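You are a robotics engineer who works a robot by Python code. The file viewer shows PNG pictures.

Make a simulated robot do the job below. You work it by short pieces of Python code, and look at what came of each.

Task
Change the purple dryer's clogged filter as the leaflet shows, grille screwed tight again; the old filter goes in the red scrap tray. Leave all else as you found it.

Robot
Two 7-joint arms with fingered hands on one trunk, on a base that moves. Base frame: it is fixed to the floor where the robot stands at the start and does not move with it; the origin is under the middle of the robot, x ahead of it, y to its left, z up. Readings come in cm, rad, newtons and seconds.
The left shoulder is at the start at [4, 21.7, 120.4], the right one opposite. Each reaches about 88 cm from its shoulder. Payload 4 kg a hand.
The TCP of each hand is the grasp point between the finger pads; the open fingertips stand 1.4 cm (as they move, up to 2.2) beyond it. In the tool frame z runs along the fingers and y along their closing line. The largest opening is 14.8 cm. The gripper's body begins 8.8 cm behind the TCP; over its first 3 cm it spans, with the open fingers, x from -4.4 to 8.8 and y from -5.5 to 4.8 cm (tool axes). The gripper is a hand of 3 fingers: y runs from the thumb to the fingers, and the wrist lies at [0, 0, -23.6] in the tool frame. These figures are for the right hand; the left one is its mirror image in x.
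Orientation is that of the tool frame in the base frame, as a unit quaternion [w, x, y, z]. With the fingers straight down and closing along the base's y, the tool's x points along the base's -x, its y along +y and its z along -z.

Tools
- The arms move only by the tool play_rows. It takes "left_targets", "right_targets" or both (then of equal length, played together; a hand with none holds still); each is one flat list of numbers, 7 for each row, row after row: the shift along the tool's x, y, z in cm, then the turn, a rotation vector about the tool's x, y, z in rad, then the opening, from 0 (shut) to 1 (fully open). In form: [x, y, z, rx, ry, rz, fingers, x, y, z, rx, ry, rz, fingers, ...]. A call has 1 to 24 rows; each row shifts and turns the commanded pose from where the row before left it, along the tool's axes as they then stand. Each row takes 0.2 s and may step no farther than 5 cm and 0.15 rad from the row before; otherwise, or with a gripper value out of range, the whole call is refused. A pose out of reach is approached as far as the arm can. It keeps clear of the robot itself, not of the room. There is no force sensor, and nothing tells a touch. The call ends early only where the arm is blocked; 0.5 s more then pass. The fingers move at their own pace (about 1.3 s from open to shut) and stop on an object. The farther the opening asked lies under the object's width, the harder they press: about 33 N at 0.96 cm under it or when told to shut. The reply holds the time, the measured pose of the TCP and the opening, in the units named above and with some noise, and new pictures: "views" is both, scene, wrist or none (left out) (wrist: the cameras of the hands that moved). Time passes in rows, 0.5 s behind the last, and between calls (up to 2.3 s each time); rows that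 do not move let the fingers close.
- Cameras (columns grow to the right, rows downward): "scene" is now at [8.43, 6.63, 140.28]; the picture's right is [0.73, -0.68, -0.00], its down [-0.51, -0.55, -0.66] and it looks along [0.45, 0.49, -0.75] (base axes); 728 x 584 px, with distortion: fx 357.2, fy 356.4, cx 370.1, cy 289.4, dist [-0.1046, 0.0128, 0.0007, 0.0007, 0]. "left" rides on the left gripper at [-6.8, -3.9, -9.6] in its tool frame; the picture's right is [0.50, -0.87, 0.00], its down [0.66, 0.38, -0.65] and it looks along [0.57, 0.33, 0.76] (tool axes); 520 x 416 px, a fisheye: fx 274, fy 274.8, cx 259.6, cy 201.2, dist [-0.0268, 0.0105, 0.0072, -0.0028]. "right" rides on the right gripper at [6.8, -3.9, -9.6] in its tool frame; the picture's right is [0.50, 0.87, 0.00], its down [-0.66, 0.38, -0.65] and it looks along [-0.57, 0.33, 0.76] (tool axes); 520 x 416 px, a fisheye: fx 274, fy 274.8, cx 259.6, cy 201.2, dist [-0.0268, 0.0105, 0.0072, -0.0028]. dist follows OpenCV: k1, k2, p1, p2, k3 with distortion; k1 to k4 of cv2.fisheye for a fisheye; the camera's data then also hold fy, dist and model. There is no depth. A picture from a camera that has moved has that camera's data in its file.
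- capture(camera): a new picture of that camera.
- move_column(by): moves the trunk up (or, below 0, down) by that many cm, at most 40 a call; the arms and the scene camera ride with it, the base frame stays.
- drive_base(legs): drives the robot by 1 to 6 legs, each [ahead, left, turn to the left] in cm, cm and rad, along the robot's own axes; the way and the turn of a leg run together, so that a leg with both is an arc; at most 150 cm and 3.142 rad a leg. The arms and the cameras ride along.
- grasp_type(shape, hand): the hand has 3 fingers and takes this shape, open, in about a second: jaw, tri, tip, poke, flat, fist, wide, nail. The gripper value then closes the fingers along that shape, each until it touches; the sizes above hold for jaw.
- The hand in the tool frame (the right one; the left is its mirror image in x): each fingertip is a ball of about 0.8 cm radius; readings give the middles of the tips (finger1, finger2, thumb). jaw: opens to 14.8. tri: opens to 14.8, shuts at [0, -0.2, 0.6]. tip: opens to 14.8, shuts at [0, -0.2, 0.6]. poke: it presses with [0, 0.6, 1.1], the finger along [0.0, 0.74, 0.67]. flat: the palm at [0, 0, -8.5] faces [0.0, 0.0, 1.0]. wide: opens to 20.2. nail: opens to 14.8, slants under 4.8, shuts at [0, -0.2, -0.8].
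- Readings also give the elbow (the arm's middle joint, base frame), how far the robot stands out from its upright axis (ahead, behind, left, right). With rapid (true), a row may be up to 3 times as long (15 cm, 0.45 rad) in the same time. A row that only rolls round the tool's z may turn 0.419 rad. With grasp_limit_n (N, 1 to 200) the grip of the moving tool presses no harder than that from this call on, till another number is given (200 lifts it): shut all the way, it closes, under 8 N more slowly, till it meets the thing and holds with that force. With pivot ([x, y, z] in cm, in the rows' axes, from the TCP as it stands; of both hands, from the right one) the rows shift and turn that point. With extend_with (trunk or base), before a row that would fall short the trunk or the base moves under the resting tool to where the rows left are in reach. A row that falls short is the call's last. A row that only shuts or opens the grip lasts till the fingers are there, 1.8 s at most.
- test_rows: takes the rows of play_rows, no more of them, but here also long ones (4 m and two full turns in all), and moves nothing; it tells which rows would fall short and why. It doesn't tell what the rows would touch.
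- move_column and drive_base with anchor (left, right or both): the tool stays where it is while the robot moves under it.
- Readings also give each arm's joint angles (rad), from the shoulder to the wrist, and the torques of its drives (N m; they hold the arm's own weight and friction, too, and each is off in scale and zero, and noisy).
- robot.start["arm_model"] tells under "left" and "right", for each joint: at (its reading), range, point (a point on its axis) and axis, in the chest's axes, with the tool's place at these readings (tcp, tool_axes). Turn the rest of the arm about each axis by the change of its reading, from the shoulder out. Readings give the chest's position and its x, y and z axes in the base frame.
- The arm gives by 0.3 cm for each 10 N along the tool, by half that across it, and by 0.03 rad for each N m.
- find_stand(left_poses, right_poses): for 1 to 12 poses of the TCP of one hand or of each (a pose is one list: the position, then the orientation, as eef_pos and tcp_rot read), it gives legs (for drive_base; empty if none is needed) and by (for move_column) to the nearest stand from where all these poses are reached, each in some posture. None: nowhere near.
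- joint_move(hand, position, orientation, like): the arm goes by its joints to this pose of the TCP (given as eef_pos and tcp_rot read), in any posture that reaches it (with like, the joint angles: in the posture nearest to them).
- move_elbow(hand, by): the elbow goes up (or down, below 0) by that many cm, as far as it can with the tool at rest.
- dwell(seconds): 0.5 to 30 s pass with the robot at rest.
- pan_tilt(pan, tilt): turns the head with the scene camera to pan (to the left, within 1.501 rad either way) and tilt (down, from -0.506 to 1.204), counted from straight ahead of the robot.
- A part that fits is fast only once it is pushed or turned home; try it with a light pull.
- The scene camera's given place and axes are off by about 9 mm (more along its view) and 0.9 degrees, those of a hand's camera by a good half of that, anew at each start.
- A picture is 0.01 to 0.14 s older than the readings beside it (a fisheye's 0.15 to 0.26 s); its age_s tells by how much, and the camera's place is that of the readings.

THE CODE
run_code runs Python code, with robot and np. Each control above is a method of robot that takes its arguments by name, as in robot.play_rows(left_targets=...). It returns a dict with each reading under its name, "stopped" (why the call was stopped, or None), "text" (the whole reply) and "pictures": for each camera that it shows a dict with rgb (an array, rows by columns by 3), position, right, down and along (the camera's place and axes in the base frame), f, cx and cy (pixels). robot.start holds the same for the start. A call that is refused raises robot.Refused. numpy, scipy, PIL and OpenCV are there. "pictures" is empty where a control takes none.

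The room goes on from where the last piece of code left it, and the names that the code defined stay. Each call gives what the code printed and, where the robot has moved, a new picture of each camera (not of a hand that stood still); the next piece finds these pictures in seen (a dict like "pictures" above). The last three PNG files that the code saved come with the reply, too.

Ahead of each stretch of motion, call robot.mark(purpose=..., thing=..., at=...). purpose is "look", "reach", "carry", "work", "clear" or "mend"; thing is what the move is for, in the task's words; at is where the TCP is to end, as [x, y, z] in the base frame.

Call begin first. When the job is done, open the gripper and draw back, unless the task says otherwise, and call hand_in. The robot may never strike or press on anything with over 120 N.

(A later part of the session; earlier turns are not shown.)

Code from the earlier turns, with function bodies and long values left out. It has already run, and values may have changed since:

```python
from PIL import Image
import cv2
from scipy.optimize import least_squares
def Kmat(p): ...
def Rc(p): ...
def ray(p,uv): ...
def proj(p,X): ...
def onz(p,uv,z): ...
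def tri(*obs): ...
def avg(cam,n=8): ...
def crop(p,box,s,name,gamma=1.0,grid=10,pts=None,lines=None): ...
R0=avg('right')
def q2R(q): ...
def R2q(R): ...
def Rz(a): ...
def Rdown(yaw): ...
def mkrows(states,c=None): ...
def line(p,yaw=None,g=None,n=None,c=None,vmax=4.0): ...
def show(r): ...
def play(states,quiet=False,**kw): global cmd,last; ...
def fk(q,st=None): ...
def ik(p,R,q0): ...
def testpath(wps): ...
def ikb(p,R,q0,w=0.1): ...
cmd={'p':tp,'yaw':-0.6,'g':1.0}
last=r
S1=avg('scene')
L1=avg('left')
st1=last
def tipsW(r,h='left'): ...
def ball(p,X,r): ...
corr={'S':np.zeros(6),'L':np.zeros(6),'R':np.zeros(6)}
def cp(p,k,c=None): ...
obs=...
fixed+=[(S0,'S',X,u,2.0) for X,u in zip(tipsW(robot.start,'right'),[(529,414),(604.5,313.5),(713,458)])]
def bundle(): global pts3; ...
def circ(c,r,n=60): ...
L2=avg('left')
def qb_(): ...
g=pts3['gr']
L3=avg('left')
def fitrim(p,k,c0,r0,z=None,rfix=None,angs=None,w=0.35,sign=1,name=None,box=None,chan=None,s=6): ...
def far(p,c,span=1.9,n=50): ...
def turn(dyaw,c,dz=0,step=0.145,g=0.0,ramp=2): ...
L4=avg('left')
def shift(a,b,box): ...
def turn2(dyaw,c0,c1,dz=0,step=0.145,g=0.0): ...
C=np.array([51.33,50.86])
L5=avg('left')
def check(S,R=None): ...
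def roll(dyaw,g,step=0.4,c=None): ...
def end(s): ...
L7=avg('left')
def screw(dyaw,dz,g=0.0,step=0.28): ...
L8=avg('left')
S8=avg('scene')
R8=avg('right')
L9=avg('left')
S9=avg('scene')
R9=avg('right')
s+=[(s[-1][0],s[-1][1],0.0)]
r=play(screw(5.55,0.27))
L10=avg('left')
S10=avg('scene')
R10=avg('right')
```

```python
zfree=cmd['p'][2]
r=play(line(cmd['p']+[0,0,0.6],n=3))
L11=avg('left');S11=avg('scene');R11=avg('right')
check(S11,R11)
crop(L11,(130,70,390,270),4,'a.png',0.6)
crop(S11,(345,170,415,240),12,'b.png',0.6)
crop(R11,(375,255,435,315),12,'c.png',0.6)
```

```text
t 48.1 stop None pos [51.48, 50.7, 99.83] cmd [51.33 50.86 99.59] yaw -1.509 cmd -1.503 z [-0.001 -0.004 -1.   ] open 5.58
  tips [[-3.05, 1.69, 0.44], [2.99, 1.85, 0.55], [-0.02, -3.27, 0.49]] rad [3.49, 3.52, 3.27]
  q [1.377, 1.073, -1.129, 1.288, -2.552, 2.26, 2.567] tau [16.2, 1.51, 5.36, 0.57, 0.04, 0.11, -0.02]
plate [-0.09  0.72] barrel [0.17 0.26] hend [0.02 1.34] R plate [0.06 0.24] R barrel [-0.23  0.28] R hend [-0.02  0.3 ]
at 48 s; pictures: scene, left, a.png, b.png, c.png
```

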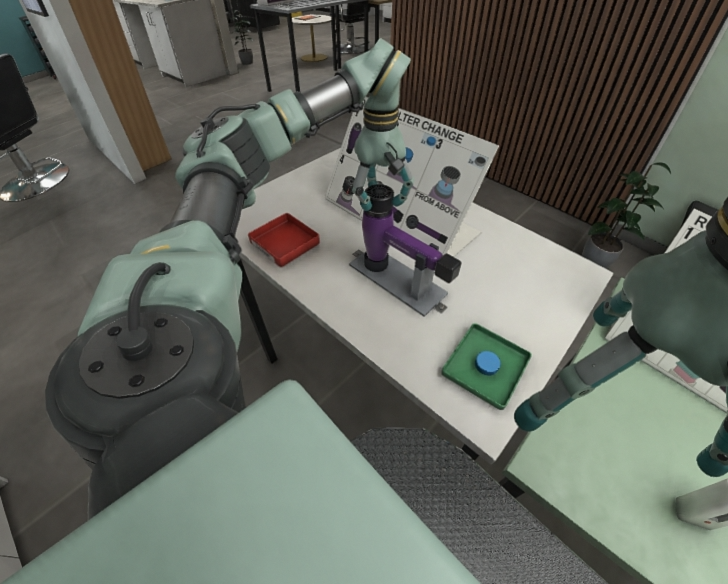

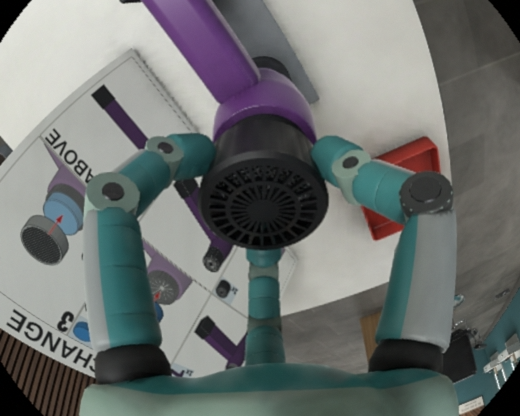

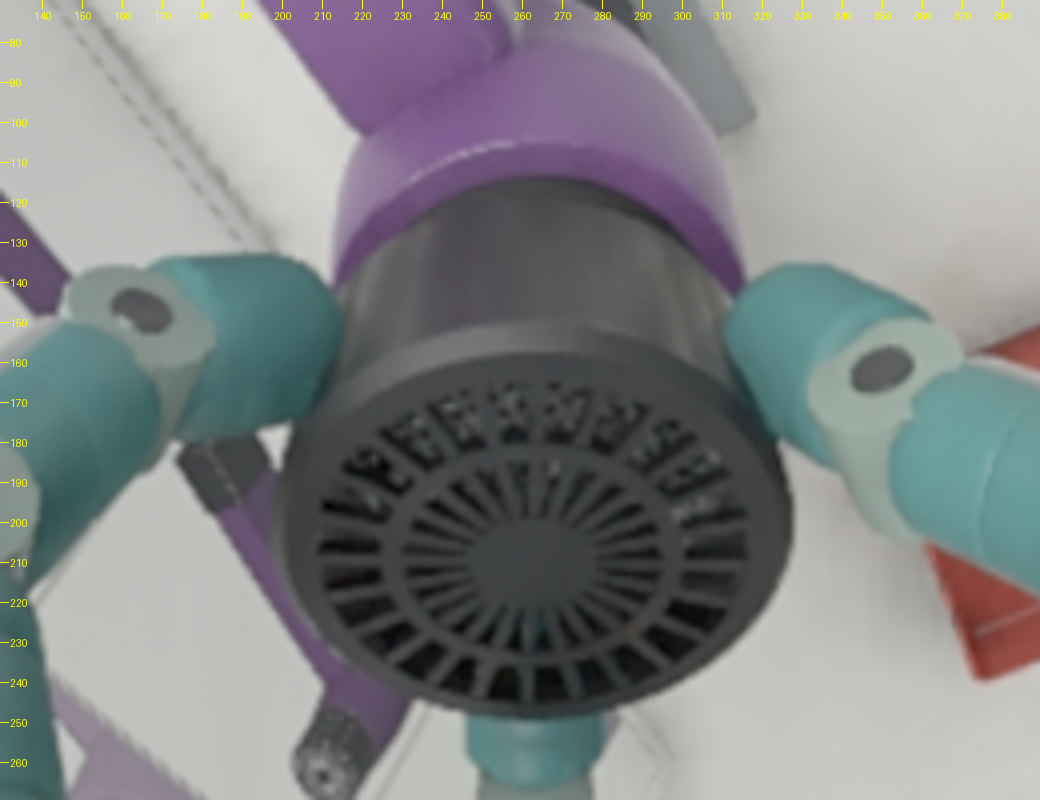

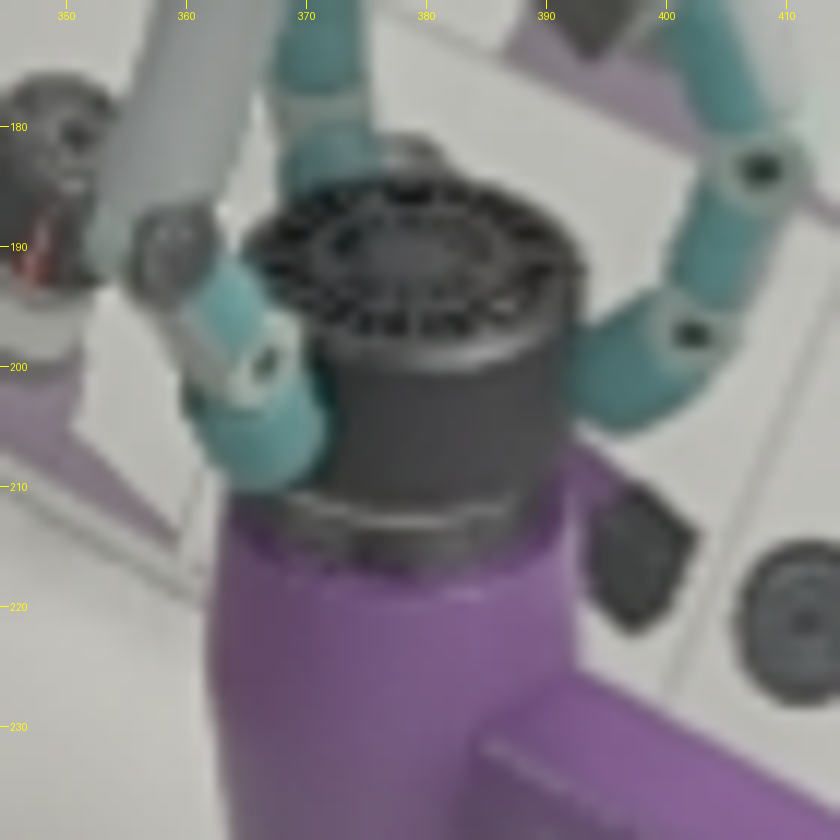

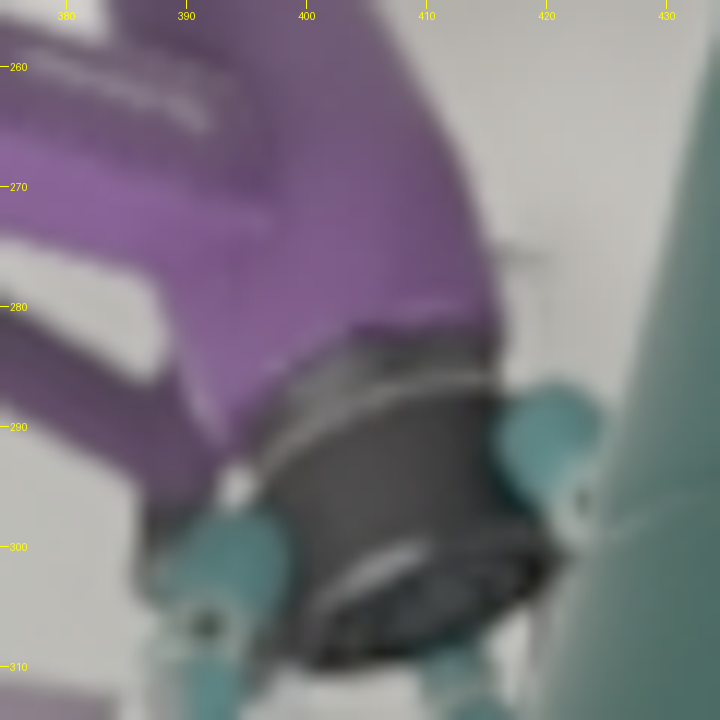

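```python
crop(L4,(205,5,325,105),8,'a.png',0.8)
crop(L4,(150,230,260,310),8,'b.png',0.8)
crop(L11,(290,70,460,260),5,'c.png',0.8)
print(fitrim(L10,'L',g+[0,0,1],2.9,angs=far(L10,g,1.6),w=0.5,rfix=2.9),L10['position'])
print(fitrim(L11,'L',g+[0,0,1.5],2.9,angs=far(L10,g,1.6),w=0.5,rfix=2.9),L11['position'])
```

```text
(array([51.296, 51.146, 99.932]), np.float64(0.018)) [ 47.9   43.92 108.87]
(array([ 51.21 ,  51.01 , 100.641]), np.float64(0.02)) [ 47.79  43.83 109.54]
at 48 s; pictures: a.png, b.png, c.png
```

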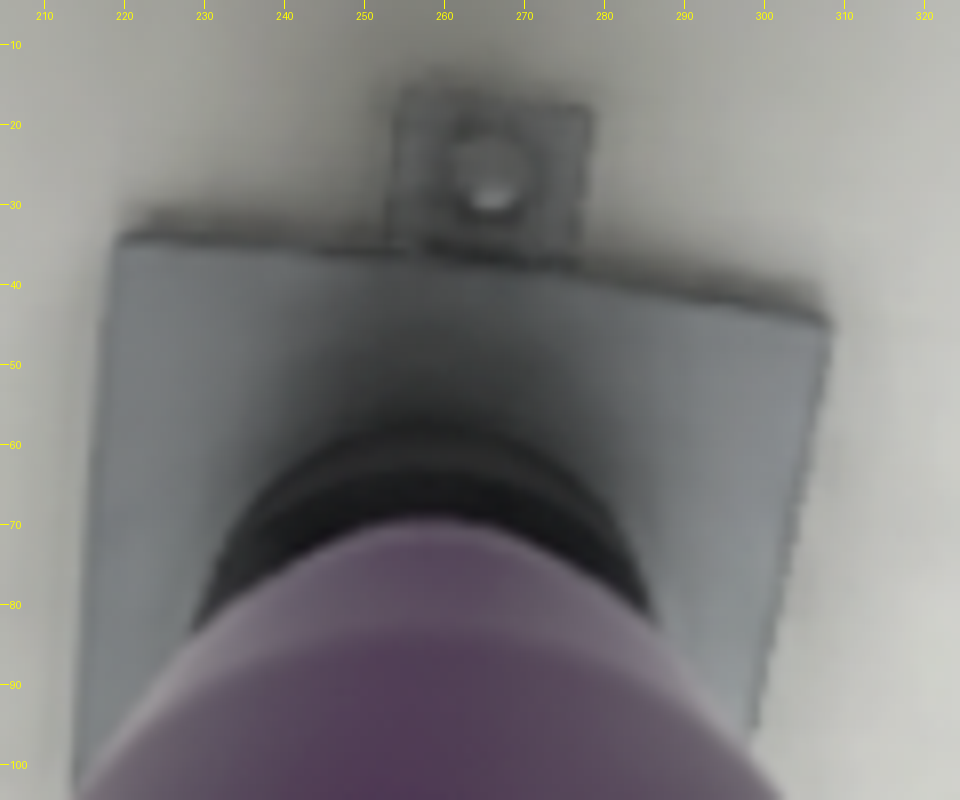

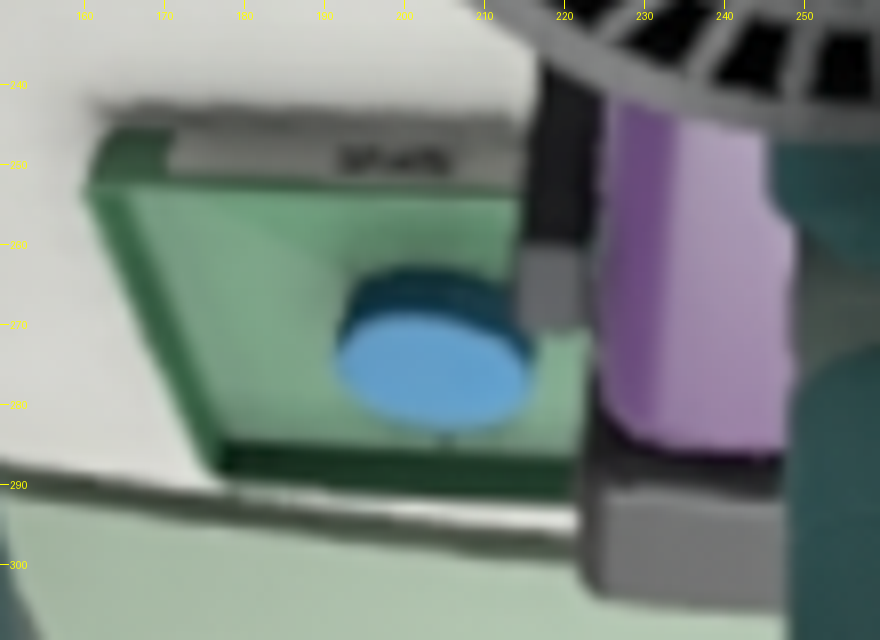

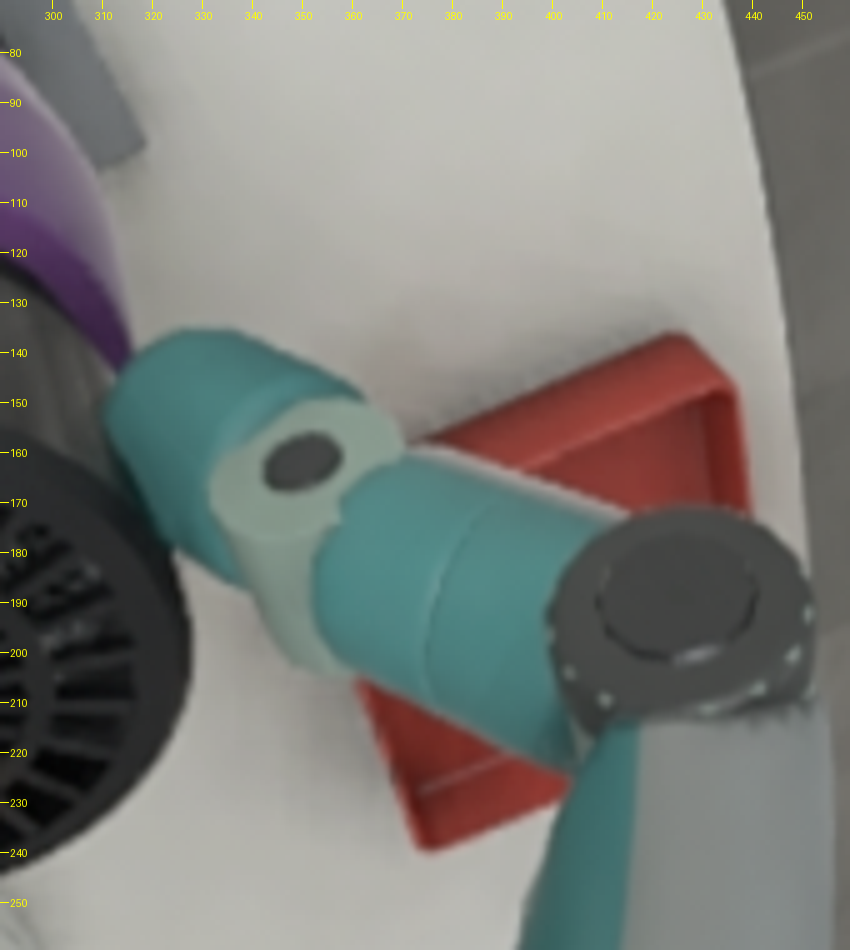

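```python
MP=np.array([-6.8,-3.92,-9.6]);MR=np.array([[0.5,-0.866,0],[0.6555,0.3785,-0.6535],[0.566,0.327,0.757]]).T
def toolof(p):
    R=Rc(p)@np.linalg.inv(MR);return p['position']-R@MP,R
def tipsC(p,st):
    t,R=toolof(p);return t+np.array(st['left_fingertips'])@R.T
fixed[:3]=[(L1,'L',X,u,0.7) for X,u in zip(tipsC(L1,st1),[(105.5,113),(263.1,280.5),(422,113)])]
obs['c1']+=[(L4,'L',(219,34.5)),(L11,'L',(318.6,98.5))]
obs['c4']=[(L4,'L',(308.3,45)),(L1,'L',(216.7,76.5))]
obs['nf']+=[(L4,'L',(204,275.8))]
obs['r2']+=[(L11,'L',(434.5,146.5))]
obs['r4']+=[(L11,'L',(374.5,239))]
obs['gr']+=[(L3,'L',(256.7,207.3))]
bundle()
t,R=toolof(L11);print(t,cmd['p'])
print(fitrim(L11,'L',g+[0,0,1.5],2.9,angs=far(L10,g,1.6),w=0.5,rfix=2.9))
```

```text
S [-0.3966 -0.0202 -0.4378  0.0026  0.0047 -0.0081]
L [-2.277e-01  6.630e-02 -6.000e-02 -1.000e-04 -1.600e-03  2.900e-03]
R [-0.0893 -0.0664  0.501   0.0036 -0.0026  0.0046]
gr [51.19 51.01 99.31] [[-1.2, -0.6], [-0.3, 0.2], [-1.9, -1.8], [0.6, 0.2], [-1.5, 0.8], [1.3, -1.2]]
c1 [46.53 55.4  80.62] [[-0.2, -0.7], [0.0, 0.8], [0.6, -0.3], [-0.1, -0.9], [-0.2, -0.5]]
c2 [48.   32.54 80.61] [[-0.0, 0.1], [-0.0, 0.1]]
c3 [56.84 33.27 80.43] [[-0.1, 0.1], [-0.0, 0.1]]
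scr [52.18 31.31 80.96] [[0.1, -0.2], [0.0, -0.2]]
nf [48.34 16.5  81.35] [[-0.3, -0.2], [-0.1, -0.3], [0.1, 0.2]]
ltr [ 75.82  40.07 106.94] [[0.4, -0.4], [0.3, -0.8]]
ltl [ 73.79  82.02 106.45] [[0.1, 0.4], [-0.1, 0.2]]
lbl [58.97 80.68 80.95] [[-0.7, -0.4], [1.6, -1.6], [-0.3, 0.7]]
tc [27.99 99.79 79.7 ] [[0.2, 0.3], [-0.0, 0.4]]
r1 [46.01 66.84 82.67] [[-0.1, 0.4], [-2.0, -1.1], [1.5, 0.3]]
r2 [34.15 66.01 82.76] [[0.3, -0.0], [-1.3, 2.0], [0.9, -0.1], [-0.5, -0.3]]
r3 [33.34 78.96 82.72] [[0.4, 0.6], [-0.3, 0.0], [0.2, 0.4]]
r4 [45.4  79.96 82.51] [[0.2, 0.5], [0.0, 0.0], [0.0, 0.3]]
c4 [55.24 56.07 80.81] [[0.4, -0.1], [0.9, -0.0]]
[[-0.2, 0.5], [0.2, -0.4], [-1.1, 0.5], [0.5, -0.3], [1.0, -1.1], [-1.2, -0.9], [-1.3, 0.6], [0.8, 0.1], [-0.4, 0.1], [1.7, 1.4], [1.1, 1.1], [-1.7, 1.2]]
[51.25197461 50.83289633 99.91241771] [51.33 50.86 99.59]
(array([ 51.511,  51.206, 100.487]), np.float64(0.021))
at 48 s; pictures: none, as the robot has not moved
```

```python
def path(wps,yaw=None,g=None,c=None,v=3.5,vend=0.6,vstart=0.6,rad=3.0,acc=1.0,yawspan=(0.0,1.0),gspan=(0,1),maxrot=0.148):
    c=c or cmd;P_=[c['p']]+[np.array(w,float) for w in wps]
    yaw=c['yaw'] if yaw is None else yaw;g=c['g'] if g is None else g
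    pts=[P_[0]]
    for i in range(1,len(P_)-1):
        a,b,d=P_[i-1],P_[i],P_[i+1];la=np.linalg.norm(b-a);lb=np.linalg.norm(d-b)
        ra=min(rad,la*(0.5 if i>1 else 0.35));rb=min(rad,lb*(0.5 if i<len(P_)-2 else 0.4))
        A=b+(a-b)/la*ra;B=b+(d-b)/lb*rb
        for t in np.linspace(0,1,12): pts.append((1-t)**2*A+2*t*(1-t)*b+t*t*B)
    pts.append(P_[-1]);pts=np.array(pts)
    S=np.r_[0,np.cumsum(np.linalg.norm(np.diff(pts,axis=0),axis=1))];L=S[-1]
    ss=np.linspace(0,L,400);vel=np.minimum(v,np.minimum(np.sqrt(vstart**2+2*acc*ss),np.sqrt(vend**2+2*acc*(L-ss))))
    T=np.r_[0,np.cumsum(np.diff(ss)/(0.5*(vel[1:]+vel[:-1])))]
    n=int(np.ceil(max(T[-1],abs(yaw-c['yaw'])/maxrot/(yawspan[1]-yawspan[0]))))
    out=[]
    for k in range(1,n+1):
        s_=np.interp(T[-1]*k/n,T,ss);p=np.array([np.interp(s_,S,pts[:,j]) for j in range(3)])
        fy=np.clip((k/n-yawspan[0])/(yawspan[1]-yawspan[0]),0,1);fg=np.clip((k/n-gspan[0])/(gspan[1]-gspan[0]),0,1)
        out.append((p,c['yaw']+(yaw-c['yaw'])*fy,c['g']+(g-c['g'])*fg))
    return out
def test(s):
    if len(s)>24: s=s[1::2]+[s[-1]]
    print(len(s),robot.test_rows(left_targets=mkrows(s)[0])['text'])
PG=np.array([38.0,55.0,82.15])
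s=path([(C[0],C[1],104.0),(PG[0],PG[1],102),PG],yaw=3.66,yawspan=(0.15,0.85),vend=0.3,acc=0.7)
for x in s: print(x[0].round(1),round(x[1],2))
test(s)
```

```text
[ 51.3  50.9 100.5] 4.78
[ 51.3  50.9 102. ] 4.78
[ 50.3  51.2 103.6] 4.7
[ 47.7  52.  103.5] 4.59
[ 44.6  52.9 103. ] 4.49
[ 41.5  53.9 102.5] 4.38
[ 38.6  54.8 101.3] 4.27
[38.  55.  98.1] 4.17
[38.  55.  94.8] 4.06
[38.  55.  91.4] 3.95
[38.  55.  88.3] 3.85
[38.  55.  85.8] 3.74
[38. 55. 84.] 3.66
[38.  55.  82.8] 3.66
[38.  55.  82.2] 3.66
15 every row is in reach
left fingertips at the last pose, as now bent (base frame): [[36.3, 52.0, 81.8], [41.6, 54.9, 81.8], [36.4, 57.8, 81.8]]
at 48 s; pictures: scene
```

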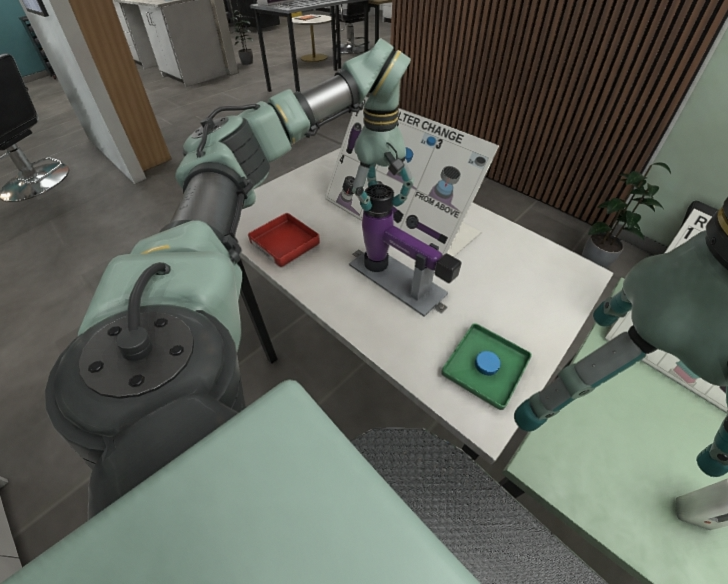

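```python
robot.mark(purpose='carry',thing="dryer's grille",at=PG.tolist())
s=path([(C[0],C[1],105.0),(PG[0],PG[1],102),PG],yaw=3.66,yawspan=(0.15,0.85),vend=0.3,acc=0.6)
r=play(s)
L12=avg('left');S12=avg('scene');R12=avg('right');check(S12,R12);print(toolof(L12)[0])
crop(L12,(130,70,390,270),4,'a.png',0.6)
crop(S12,(290,170,420,310),7,'b.png',0.7)
crop(R12,(375,255,435,315),12,'c.png',0.6)
```

```text
t 51.7 stop None pos [38.05, 54.88, 82.44] cmd [38.   55.   82.15] yaw -2.622 cmd -2.623 z [-0.004  0.001 -1.   ] open 5.58
  tips [[-2.91, 1.83, 0.53], [2.99, 1.85, 0.55], [-0.02, -3.24, 0.37]] rad [3.44, 3.52, 3.24]
  q [0.958, 1.403, -1.311, 1.606, -2.108, 1.461, 1.878] tau [8.7, 7.18, 5.61, 0.03, 0.07, -0.05, 0.02]
plate [-0.02  0.84] barrel [0.4  0.33] hend [0.27 1.36] R plate [0.06 0.17] R barrel [-0.18  0.18] R hend [-0.09  0.25] 
[38.05631554 55.04167849 82.54760641]
at 52 s; pictures: scene, left, a.png, b.png, c.png
```

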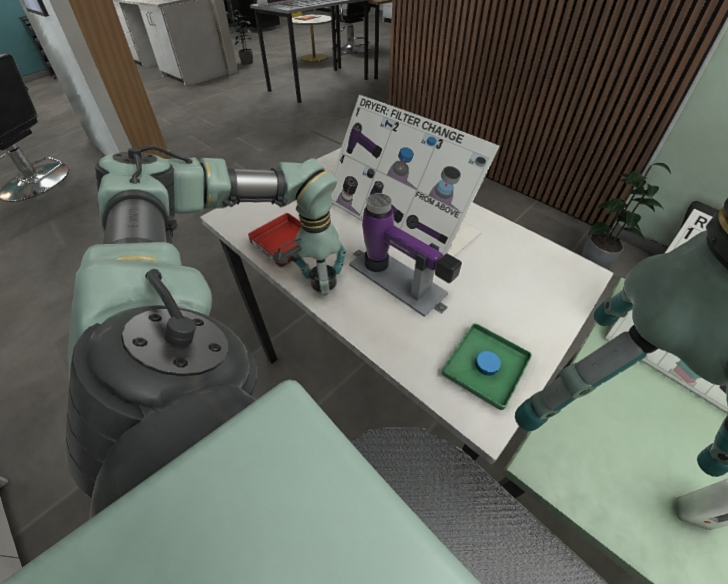

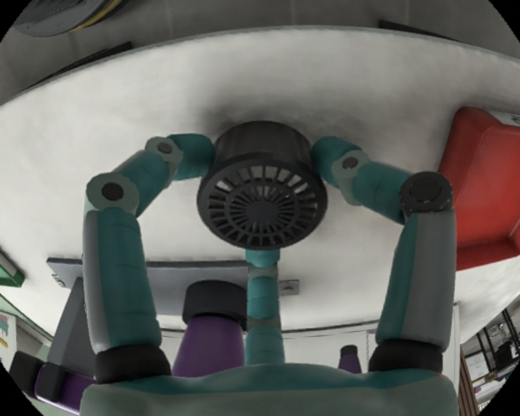

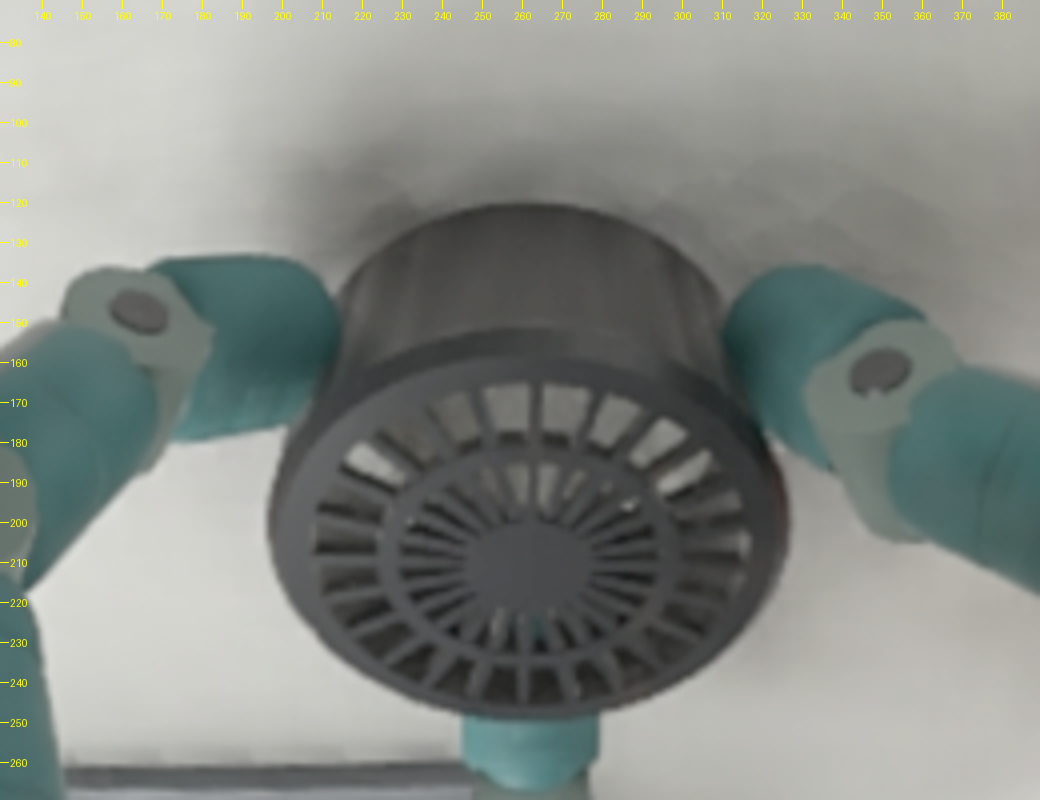

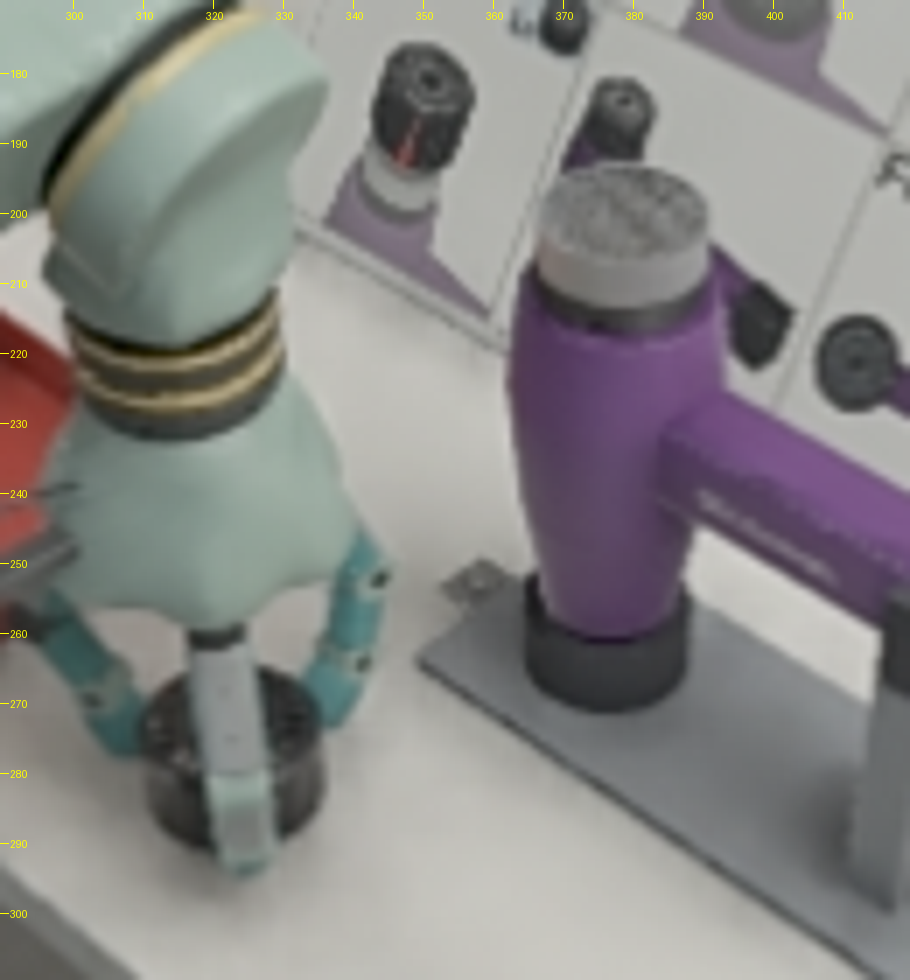

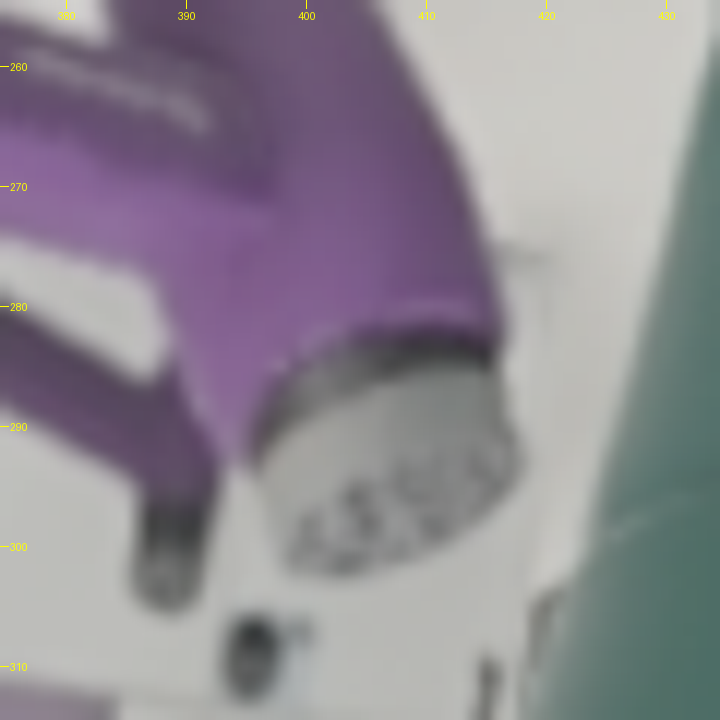

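```python
robot.mark(purpose='clear',thing="dryer's grille",at=[38,55,86])
r=play([(cmd['p'].copy(),cmd['yaw'],0.52)])
robot.mark(purpose='reach',thing='mesh cap',at=[C[0],C[1],98.1])
s=path([(38,55,103.5),(C[0],C[1],103.0)],vend=0.8,acc=0.9,rad=4)
r=play(s)
L13=avg('left');S13=avg('scene');print(toolof(L13)[0])
m=np.array([51.3,51.0,98.8])
print(tri((cp(S12,'S'),(378.4,199.8)),(cp(R12,'R'),(408.5,296.5))))
crop(L13,(190,80,340,230),7,'a.png',0.8)
crop(S13,(290,170,420,310),7,'b.png',0.7)
```

```text
t 53.6 stop None pos [38.02, 54.85, 82.4] cmd [38.   55.   82.15] yaw -2.622 cmd -2.623 z [-0.002  0.001 -1.   ] open 7.66
  tips [[-3.92, 2.3, 0.61], [3.97, 2.27, 0.57], [0.05, -4.59, 0.61]] rad [4.54, 4.57, 4.59]
  q [0.956, 1.403, -1.311, 1.607, -2.108, 1.457, 1.881] tau [8.7, 7.39, 5.53, 0.19, 0.1, -0.07, -0.01]
t 56.6 stop None pos [51.39, 50.98, 103.29] cmd [ 51.33  50.86 103.  ] yaw -2.622 cmd -2.623 z [-0.006  0.    -1.   ] open 7.67
  tips [[-3.92, 2.3, 0.61], [3.97, 2.27, 0.57], [0.05, -4.59, 0.61]] rad [4.54, 4.57, 4.59]
  q [1.536, 1.075, -1.276, 1.265, -2.508, 2.295, 1.428] tau [15.12, -0.21, 5.63, 0.84, 0.05, -0.06, 0.03]
[ 51.33620196  50.94551498 103.29043472]
(array([50.81, 50.15, 99.34]), [array([-0.,  0.]), array([ 0., -0.])])
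at 57 s; pictures: scene, left, a.png, b.png
```

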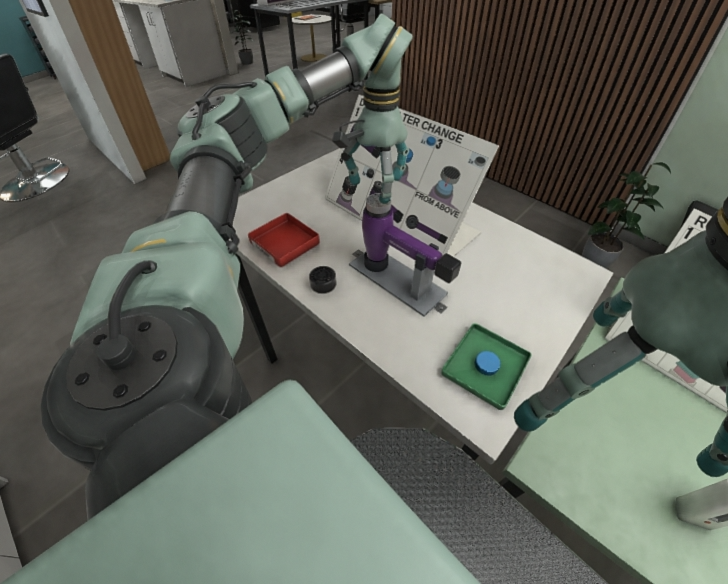

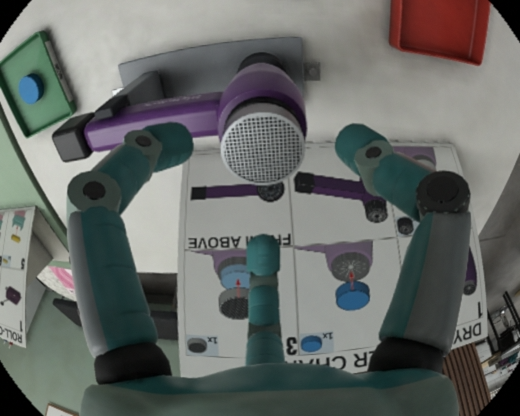

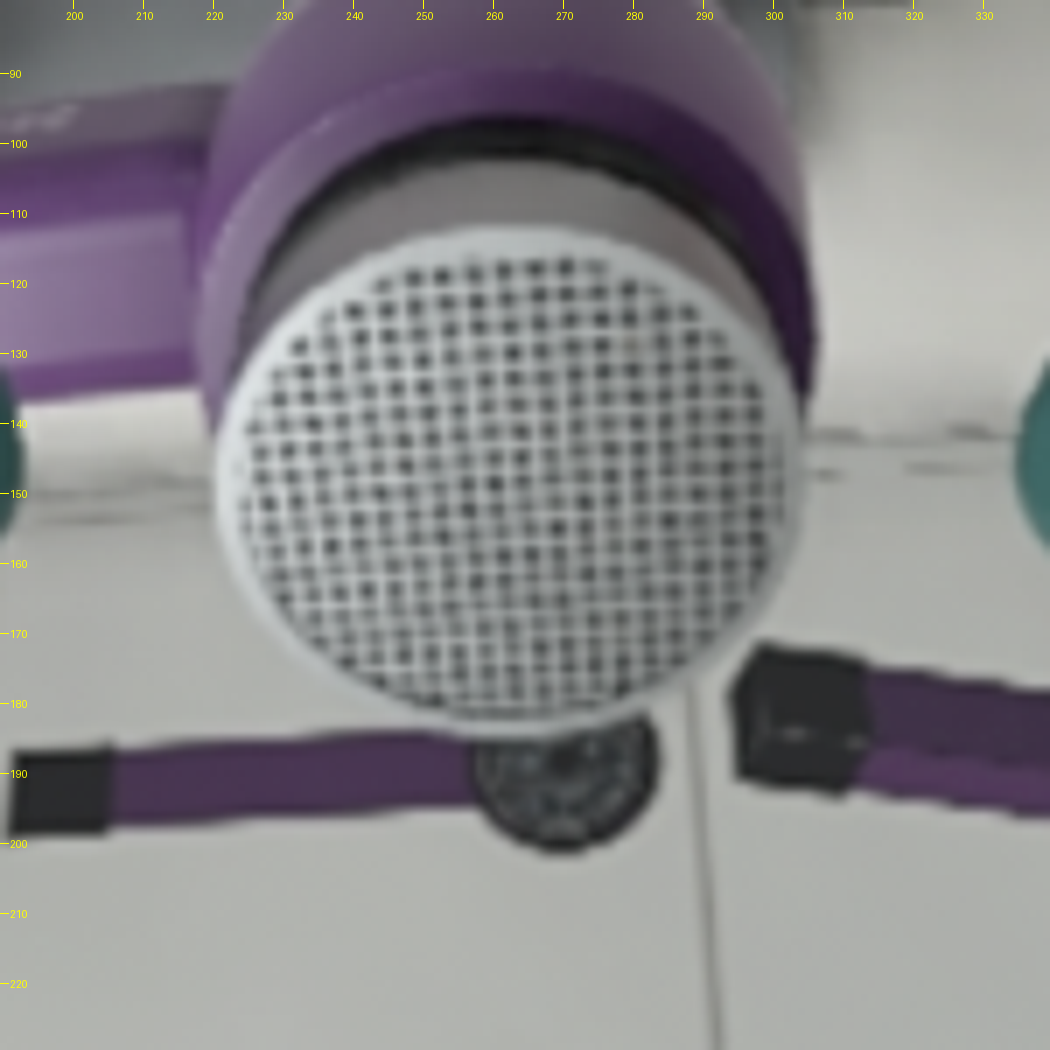

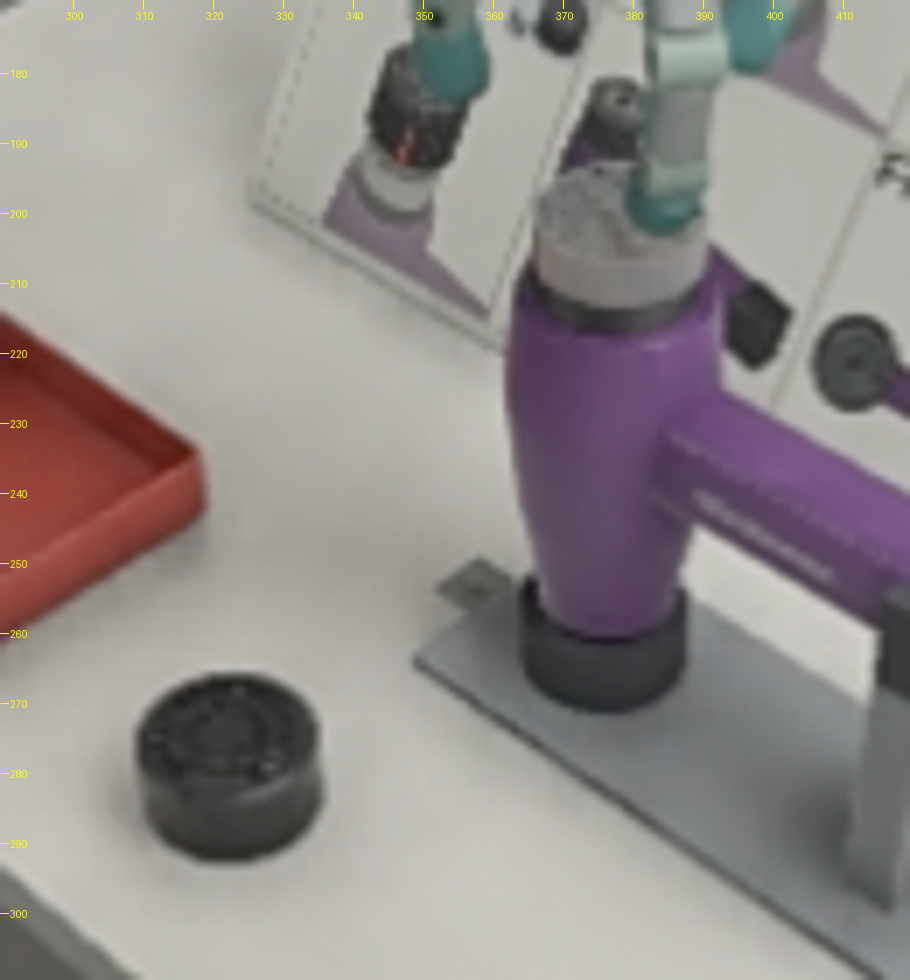

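```python
def circfit(q,E,z):
    X=onz(q,E,z)[:,:2];s=least_squares(lambda x:np.linalg.norm(X-x[:2],axis=1)-x[2],np.r_[X.mean(0),2.5]);return s.x.round(3)
E=[(220.2,148),(304.5,146),(262,111.5),(263,185)]
for z in (98.4,98.7,99.0): print(z,circfit(cp(L13,'L'),E,z))
for p,nm in ((L7,'L7'),(L8,'L8'),(L10,'L10'),(L11,'L11'),(L12,'L12')):
    t,R=toolof(p);c0=t+[0,0,0.7]
    x,e=fitrim(p,'L',c0,2.9,angs=far(p,c0,1.6),w=0.5,rfix=2.9);print(nm,x,'tool',(R.T@(x-t)).round(2),t.round(2))
q=cp(L13,'L')
def zon(q,uv,c,r):
    d=ray(q,uv);o=q['position'];a=d[0]**2+d[1]**2;b=2*((o[:2]-c)@d[:2]);cc=((o[:2]-c)**2).sum()-r*r
    t=(-b-np.sqrt(b*b-4*a*cc))/(2*a);return round(o[2]+t*d[2],2)
x=circfit(q,E,98.7)
print('skirt bottom',zon(q,(262,102.3),x[:2],x[2]),'neck bottom',zon(q,(262,96),x[:2],x[2]),'body edge',zon(q,(262,89.5),x[:2],2.95))
q=cp(S12,'S');print(onz(q,(378.4,199.8),98.7),[zon(q,(378,v),onz(q,(378.4,199.8),98.7)[:2],2.5) for v in (206.5,213.3,217.3)])
```

```text
98.4 [52.004 50.863  2.61 ]
98.7 [51.831 50.861  2.556]
99.0 [51.657 50.858  2.503]
L7 [51.176 51.18  99.434] tool [ 0.31  0.13 -0.52] [51.32 50.88 98.92]
L8 [51.608 51.29  99.433] tool [ 0.39  0.29 -0.43] [51.34 50.89 99.01]
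L10 [51.595 51.34  99.773] tool [ 0.39  0.28 -0.54] [51.34 50.93 99.24]
L11 [ 51.513  51.189 100.501] tool [ 0.34  0.28 -0.59] [51.25 50.83 99.91]
L12 [38.322 54.885 83.305] tool [ 0.15  0.27 -0.76] [38.06 55.04 82.55]
skirt bottom 97.14 neck bottom 95.91 body edge 95.72
[51.47392777 50.81588117 98.7       ] [np.float64(98.8), np.float64(97.14), np.float64(96.14)]
at 57 s; pictures: none, as the robot has not moved
```

```python
A_,B_,C_=pts3['ltl'],pts3['ltr'],pts3['lbl']
eu=(B_-A_)/np.linalg.norm(B_-A_);ev=C_-A_;ev-=eu*(ev@eu);Hh=np.linalg.norm(ev);ev/=Hh;Ww=np.linalg.norm(B_-A_)
res_=0.1
U,V=np.meshgrid(np.arange(0,Ww,res_),np.arange(0,Hh,res_));PW=A_+U[...,None]*eu+V[...,None]*ev
def rect(p,k='L'):
    q=cp(p,k);uv=proj(q,PW.reshape(-1,3)).reshape(*U.shape,2).astype(np.float32)
    im=cv2.remap(p['rgb'],uv[...,0],uv[...,1],cv2.INTER_CUBIC)
    d=PW-q['position'];ca=(d@q['along'])/np.linalg.norm(d,axis=2);im[ca<0.5]=0
    return im
views=dict(L1=L1,L2=L2,L3=L3,L4=L4,L5=L5,L7=L7,L8=L8,L11=L11,L13=L13)
RI={k:rect(v) for k,v in views.items()}
ims=list(RI.values());Image.fromarray(np.vstack([np.hstack(ims[i:i+3]) for i in (0,3,6)])).save('a.png')
```

```text
at 57 s; pictures: a.png
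```

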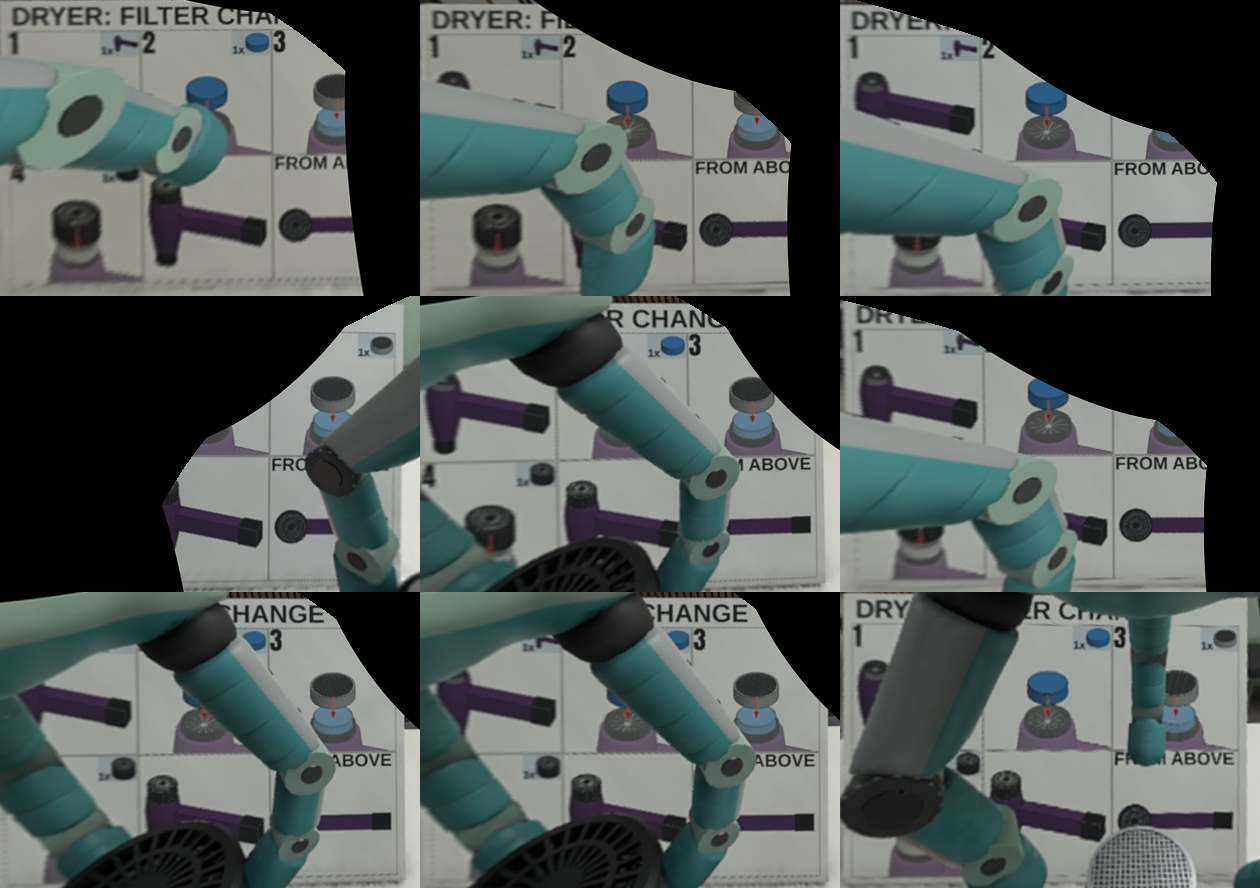

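```python
feats={'f_fil':('L13',(207,93)),'f_hub':('L3',(206,130)),'f_FR':('L3',(288,168)),'f_top':('L3',(294,230)),'f_bat':('L8',(250,233)),'f_i2':('L1',(257,43)),'f_3':('L1',(279,43)),'f_2':('L1',(148,43)),'f_i1':('L1',(124,45)),'f_1':('L1',(16,45)),'f_mesh':('L8',(332,95)),'f_arr':('L8',(333,122)),'f_b1':('L8',(118,120)),'f_i4':('L8',(122,176)),'f_g5':('L8',(162,197)),'f_AB':('L8',(372,167)),'f_e':('L8',(384,230)),'f_g4':('L2',(77,215)),'f_i3':('L13',(384,46)),'f_DR':('L1',(35,18))}
allv={k:(v,'L',RI[k]) for k,v in views.items()};allv['S1']=(S1,'S',rect(S1,'S'));allv['R0']=(R0,'R',rect(R0,'R'))
h=13
for n,(src,(x,y)) in feats.items():
    T=cv2.GaussianBlur(RI[src],(0,0),1.2)[y-h:y+h+1,x-h:x+h+1];o=[]
    for k,(p,ck,im) in allv.items():
        imb=cv2.copyMakeBorder(cv2.GaussianBlur(im,(0,0),1.2 if ck=='L' else 0.3),40,40,40,40,cv2.BORDER_CONSTANT)
        W=imb[y+40-h-10:y+40+h+11,x+40-h-10:x+40+h+11];M=cv2.matchTemplate(W,T,cv2.TM_CCOEFF_NORMED)
        j,i=np.unravel_index(M.argmax(),M.shape)
        if M.max()<0.9 or min(i,j)==0 or max(i,j)==20: continue
        dx=(M[j,i-1]-M[j,i+1])/(2*(M[j,i-1]+M[j,i+1]-2*M[j,i]));dy=(M[j-1,i]-M[j+1,i])/(2*(M[j-1,i]+M[j+1,i]-2*M[j,i]))
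        X=A_+(x+i-10+dx)*res_*eu+(y+j-10+dy)*res_*ev;o.append((p,ck,tuple(proj(cp(p,ck),X))))
    if len(o)>=3: obs[n]=o
    print(n,len(o),end='; ')
def bundle2(verbose=True):
    global pts3
    from scipy.sparse import lil_matrix
    names=list(obs);X0=np.concatenate([tri(*[(cp(p,k),u) for p,k,u in obs[n]])[0] for n in names])
    V={}
    for n in names:
        for p,k,u in obs[n]: V.setdefault(id(p),[p,k,[],[]]);V[id(p)][2].append(names.index(n));V[id(p)][3].append(u)
    ids=list(V);nv=len(ids)
    def f(x):
        c={'S':x[:6],'L':x[6:12],'R':x[12:18]};e=x[18:18+6*nv].reshape(-1,6);X=x[18+6*nv:].reshape(-1,3);res=[]
        for i,d in enumerate(ids):
            p,k,ix,us=V[d];res.append(((proj(cp(p,k,c[k]+e[i]),X[ix])-np.array(us))/0.5).ravel())
        for p,k,P_,u,s in fixed: res.append((proj(cp(p,k,c[k]),P_)-u)/s)
        res+=[c['S']/[.5,.5,.8,.01,.01,.01],c['L']/[.3,.3,.4,.006,.006,.006],c['R']/[.3,.3,.4,.006,.006,.006],(e/[.06,.06,.06,.002,.002,.002]).ravel()]
        return np.concatenate(res)
    s=least_squares(f,np.r_[corr['S'],corr['L'],corr['R'],np.zeros(6*nv),X0],loss='soft_l1',x_scale='jac',max_nfev=40)
    for i,k in enumerate('SLR'): corr[k]=s.x[6*i:6*i+6];print(k,corr[k].round(4))
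    pts3=dict(zip(names,s.x[18+6*nv:].reshape(-1,3)))
    print('med res',np.median(np.abs(s.fun)),'sd L',np.sqrt(np.diag(np.linalg.inv(s.jac.T@s.jac)))[6:12].round(4))
    print(s.x[18:18+6*nv].reshape(-1,6).round(3))
    if verbose: print({n:pts3[n].round(2).tolist() for n in names if not n.startswith('f_')})
bundle2()
for z in (98.4,98.7,99.0): print(z,circfit(cp(L13,'L'),E,z))
for p,uv,nm in ((L7,(266.3,207),'L7'),(L10,(262.3,210.5),'L10'),(L12,(261.8,211),'L12')):
    t,R=toolof(p);print(nm,[(R.T@(onz(cp(p,'L'),uv,t[2]+h_)-t)).round(2) for h_ in (0.7,1.0)])
```

```text
f_fil 5; f_hub 4; f_FR 6; f_top 7; f_bat 11; f_i2 5; f_3 6; f_2 3; f_i1 4; f_1 6; f_mesh 3; f_arr 4; f_b1 6; f_i4 5; f_g5 5; f_AB 4; f_e 4; f_g4 4; f_i3 2; f_DR 5; S [-0.2722 -0.0136 -0.3709  0.0028  0.0021 -0.0086]
L [-0.2125 -0.0848 -0.2017 -0.0052 -0.0026  0.0027]
R [ 0.0263  0.0891  0.9702  0.0062 -0.0016  0.0036]
med res 0.2677571220656887 sd L [0.0579 0.0671 0.0667 0.0024 0.0028 0.0025]
[[-0.01   0.     0.012 -0.    -0.    -0.001]
 [ 0.001  0.003  0.008  0.    -0.     0.   ]
 [-0.032 -0.017 -0.062  0.    -0.001  0.001]
 [ 0.038  0.016 -0.013 -0.     0.001  0.   ]
 [-0.073  0.043  0.001 -0.001 -0.001 -0.   ]
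 [ 0.047 -0.061 -0.057  0.    -0.002 -0.   ]
 [ 0.012 -0.062 -0.031  0.001  0.     0.   ]
 [-0.009  0.011  0.046 -0.     0.001 -0.002]
 [-0.017 -0.003  0.011 -0.001 -0.001 -0.001]
 [ 0.05  -0.133 -0.02   0.003  0.004 -0.003]
 [ 0.017 -0.006  0.028  0.001  0.002 -0.002]
 [-0.024 -0.032 -0.081 -0.001 -0.007  0.011]
 [-0.055 -0.046 -0.051  0.    -0.003  0.006]]
{'gr': [51.2, 51.02, 99.14], 'c1': [46.52, 55.5, 80.4], 'c2': [48.11, 32.74, 80.35], 'c3': [56.95, 33.49, 80.15], 'scr': [52.28, 31.51, 80.72], 'nf': [48.29, 16.59, 81.44], 'ltr': [76.29, 40.54, 106.55], 'ltl': [74.53, 83.38, 105.91], 'lbl': [58.93, 80.9, 80.79], 'tc': [27.78, 100.01, 79.73], 'r1': [45.98, 67.02, 82.56], 'r2': [34.02, 66.12, 82.67], 'r3': [33.27, 79.15, 82.7], 'r4': [45.3, 80.2, 82.44], 'c4': [55.25, 56.2, 80.57]}
98.4 [51.906 50.863  2.623]
98.7 [51.73  50.861  2.569]
99.0 [51.555 50.859  2.516]
L7 [array([ 0.15,  0.03, -0.7 ]), array([-0.09, -0.09, -1.  ])]
L10 [array([ 0.24,  0.29, -0.7 ]), array([ 0.  ,  0.16, -1.  ])]
L12 [array([ 0.26,  0.33, -0.7 ]), array([ 0.02,  0.19, -1.  ])]
at 57 s; pictures: none, as the robot has not moved
```

```python
tp=np.array([51.5,50.85,98.2])
s=line(tp,None,0.44,n=5)
r=play(s+[(tp,cmd['yaw'],0.0)],grasp_limit_n=10)
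L14=avg('left');st14=last;print(toolof(L14)[0])
crop(L14,(150,90,380,290),4.5,'a.png',0.8)
```

```text
t 59.3 stop None pos [51.53, 50.75, 98.39] cmd [51.5  50.85 98.2 ] yaw -2.622 cmd -2.623 z [-0.004  0.001 -1.   ] open 4.66
  tips [[-2.75, 1.56, 0.61], [2.64, 1.57, 0.56], [0.07, -3.12, 0.66]] rad [3.16, 3.07, 3.12]
  q [1.396, 1.075, -1.213, 1.279, -2.468, 2.166, 1.51] tau [15.77, 1.93, 5.32, 0.48, 0.17, 0.09, -0.05]
[51.4986975  50.91986888 98.50161191]
at 59 s; pictures: scene, left, a.png
```

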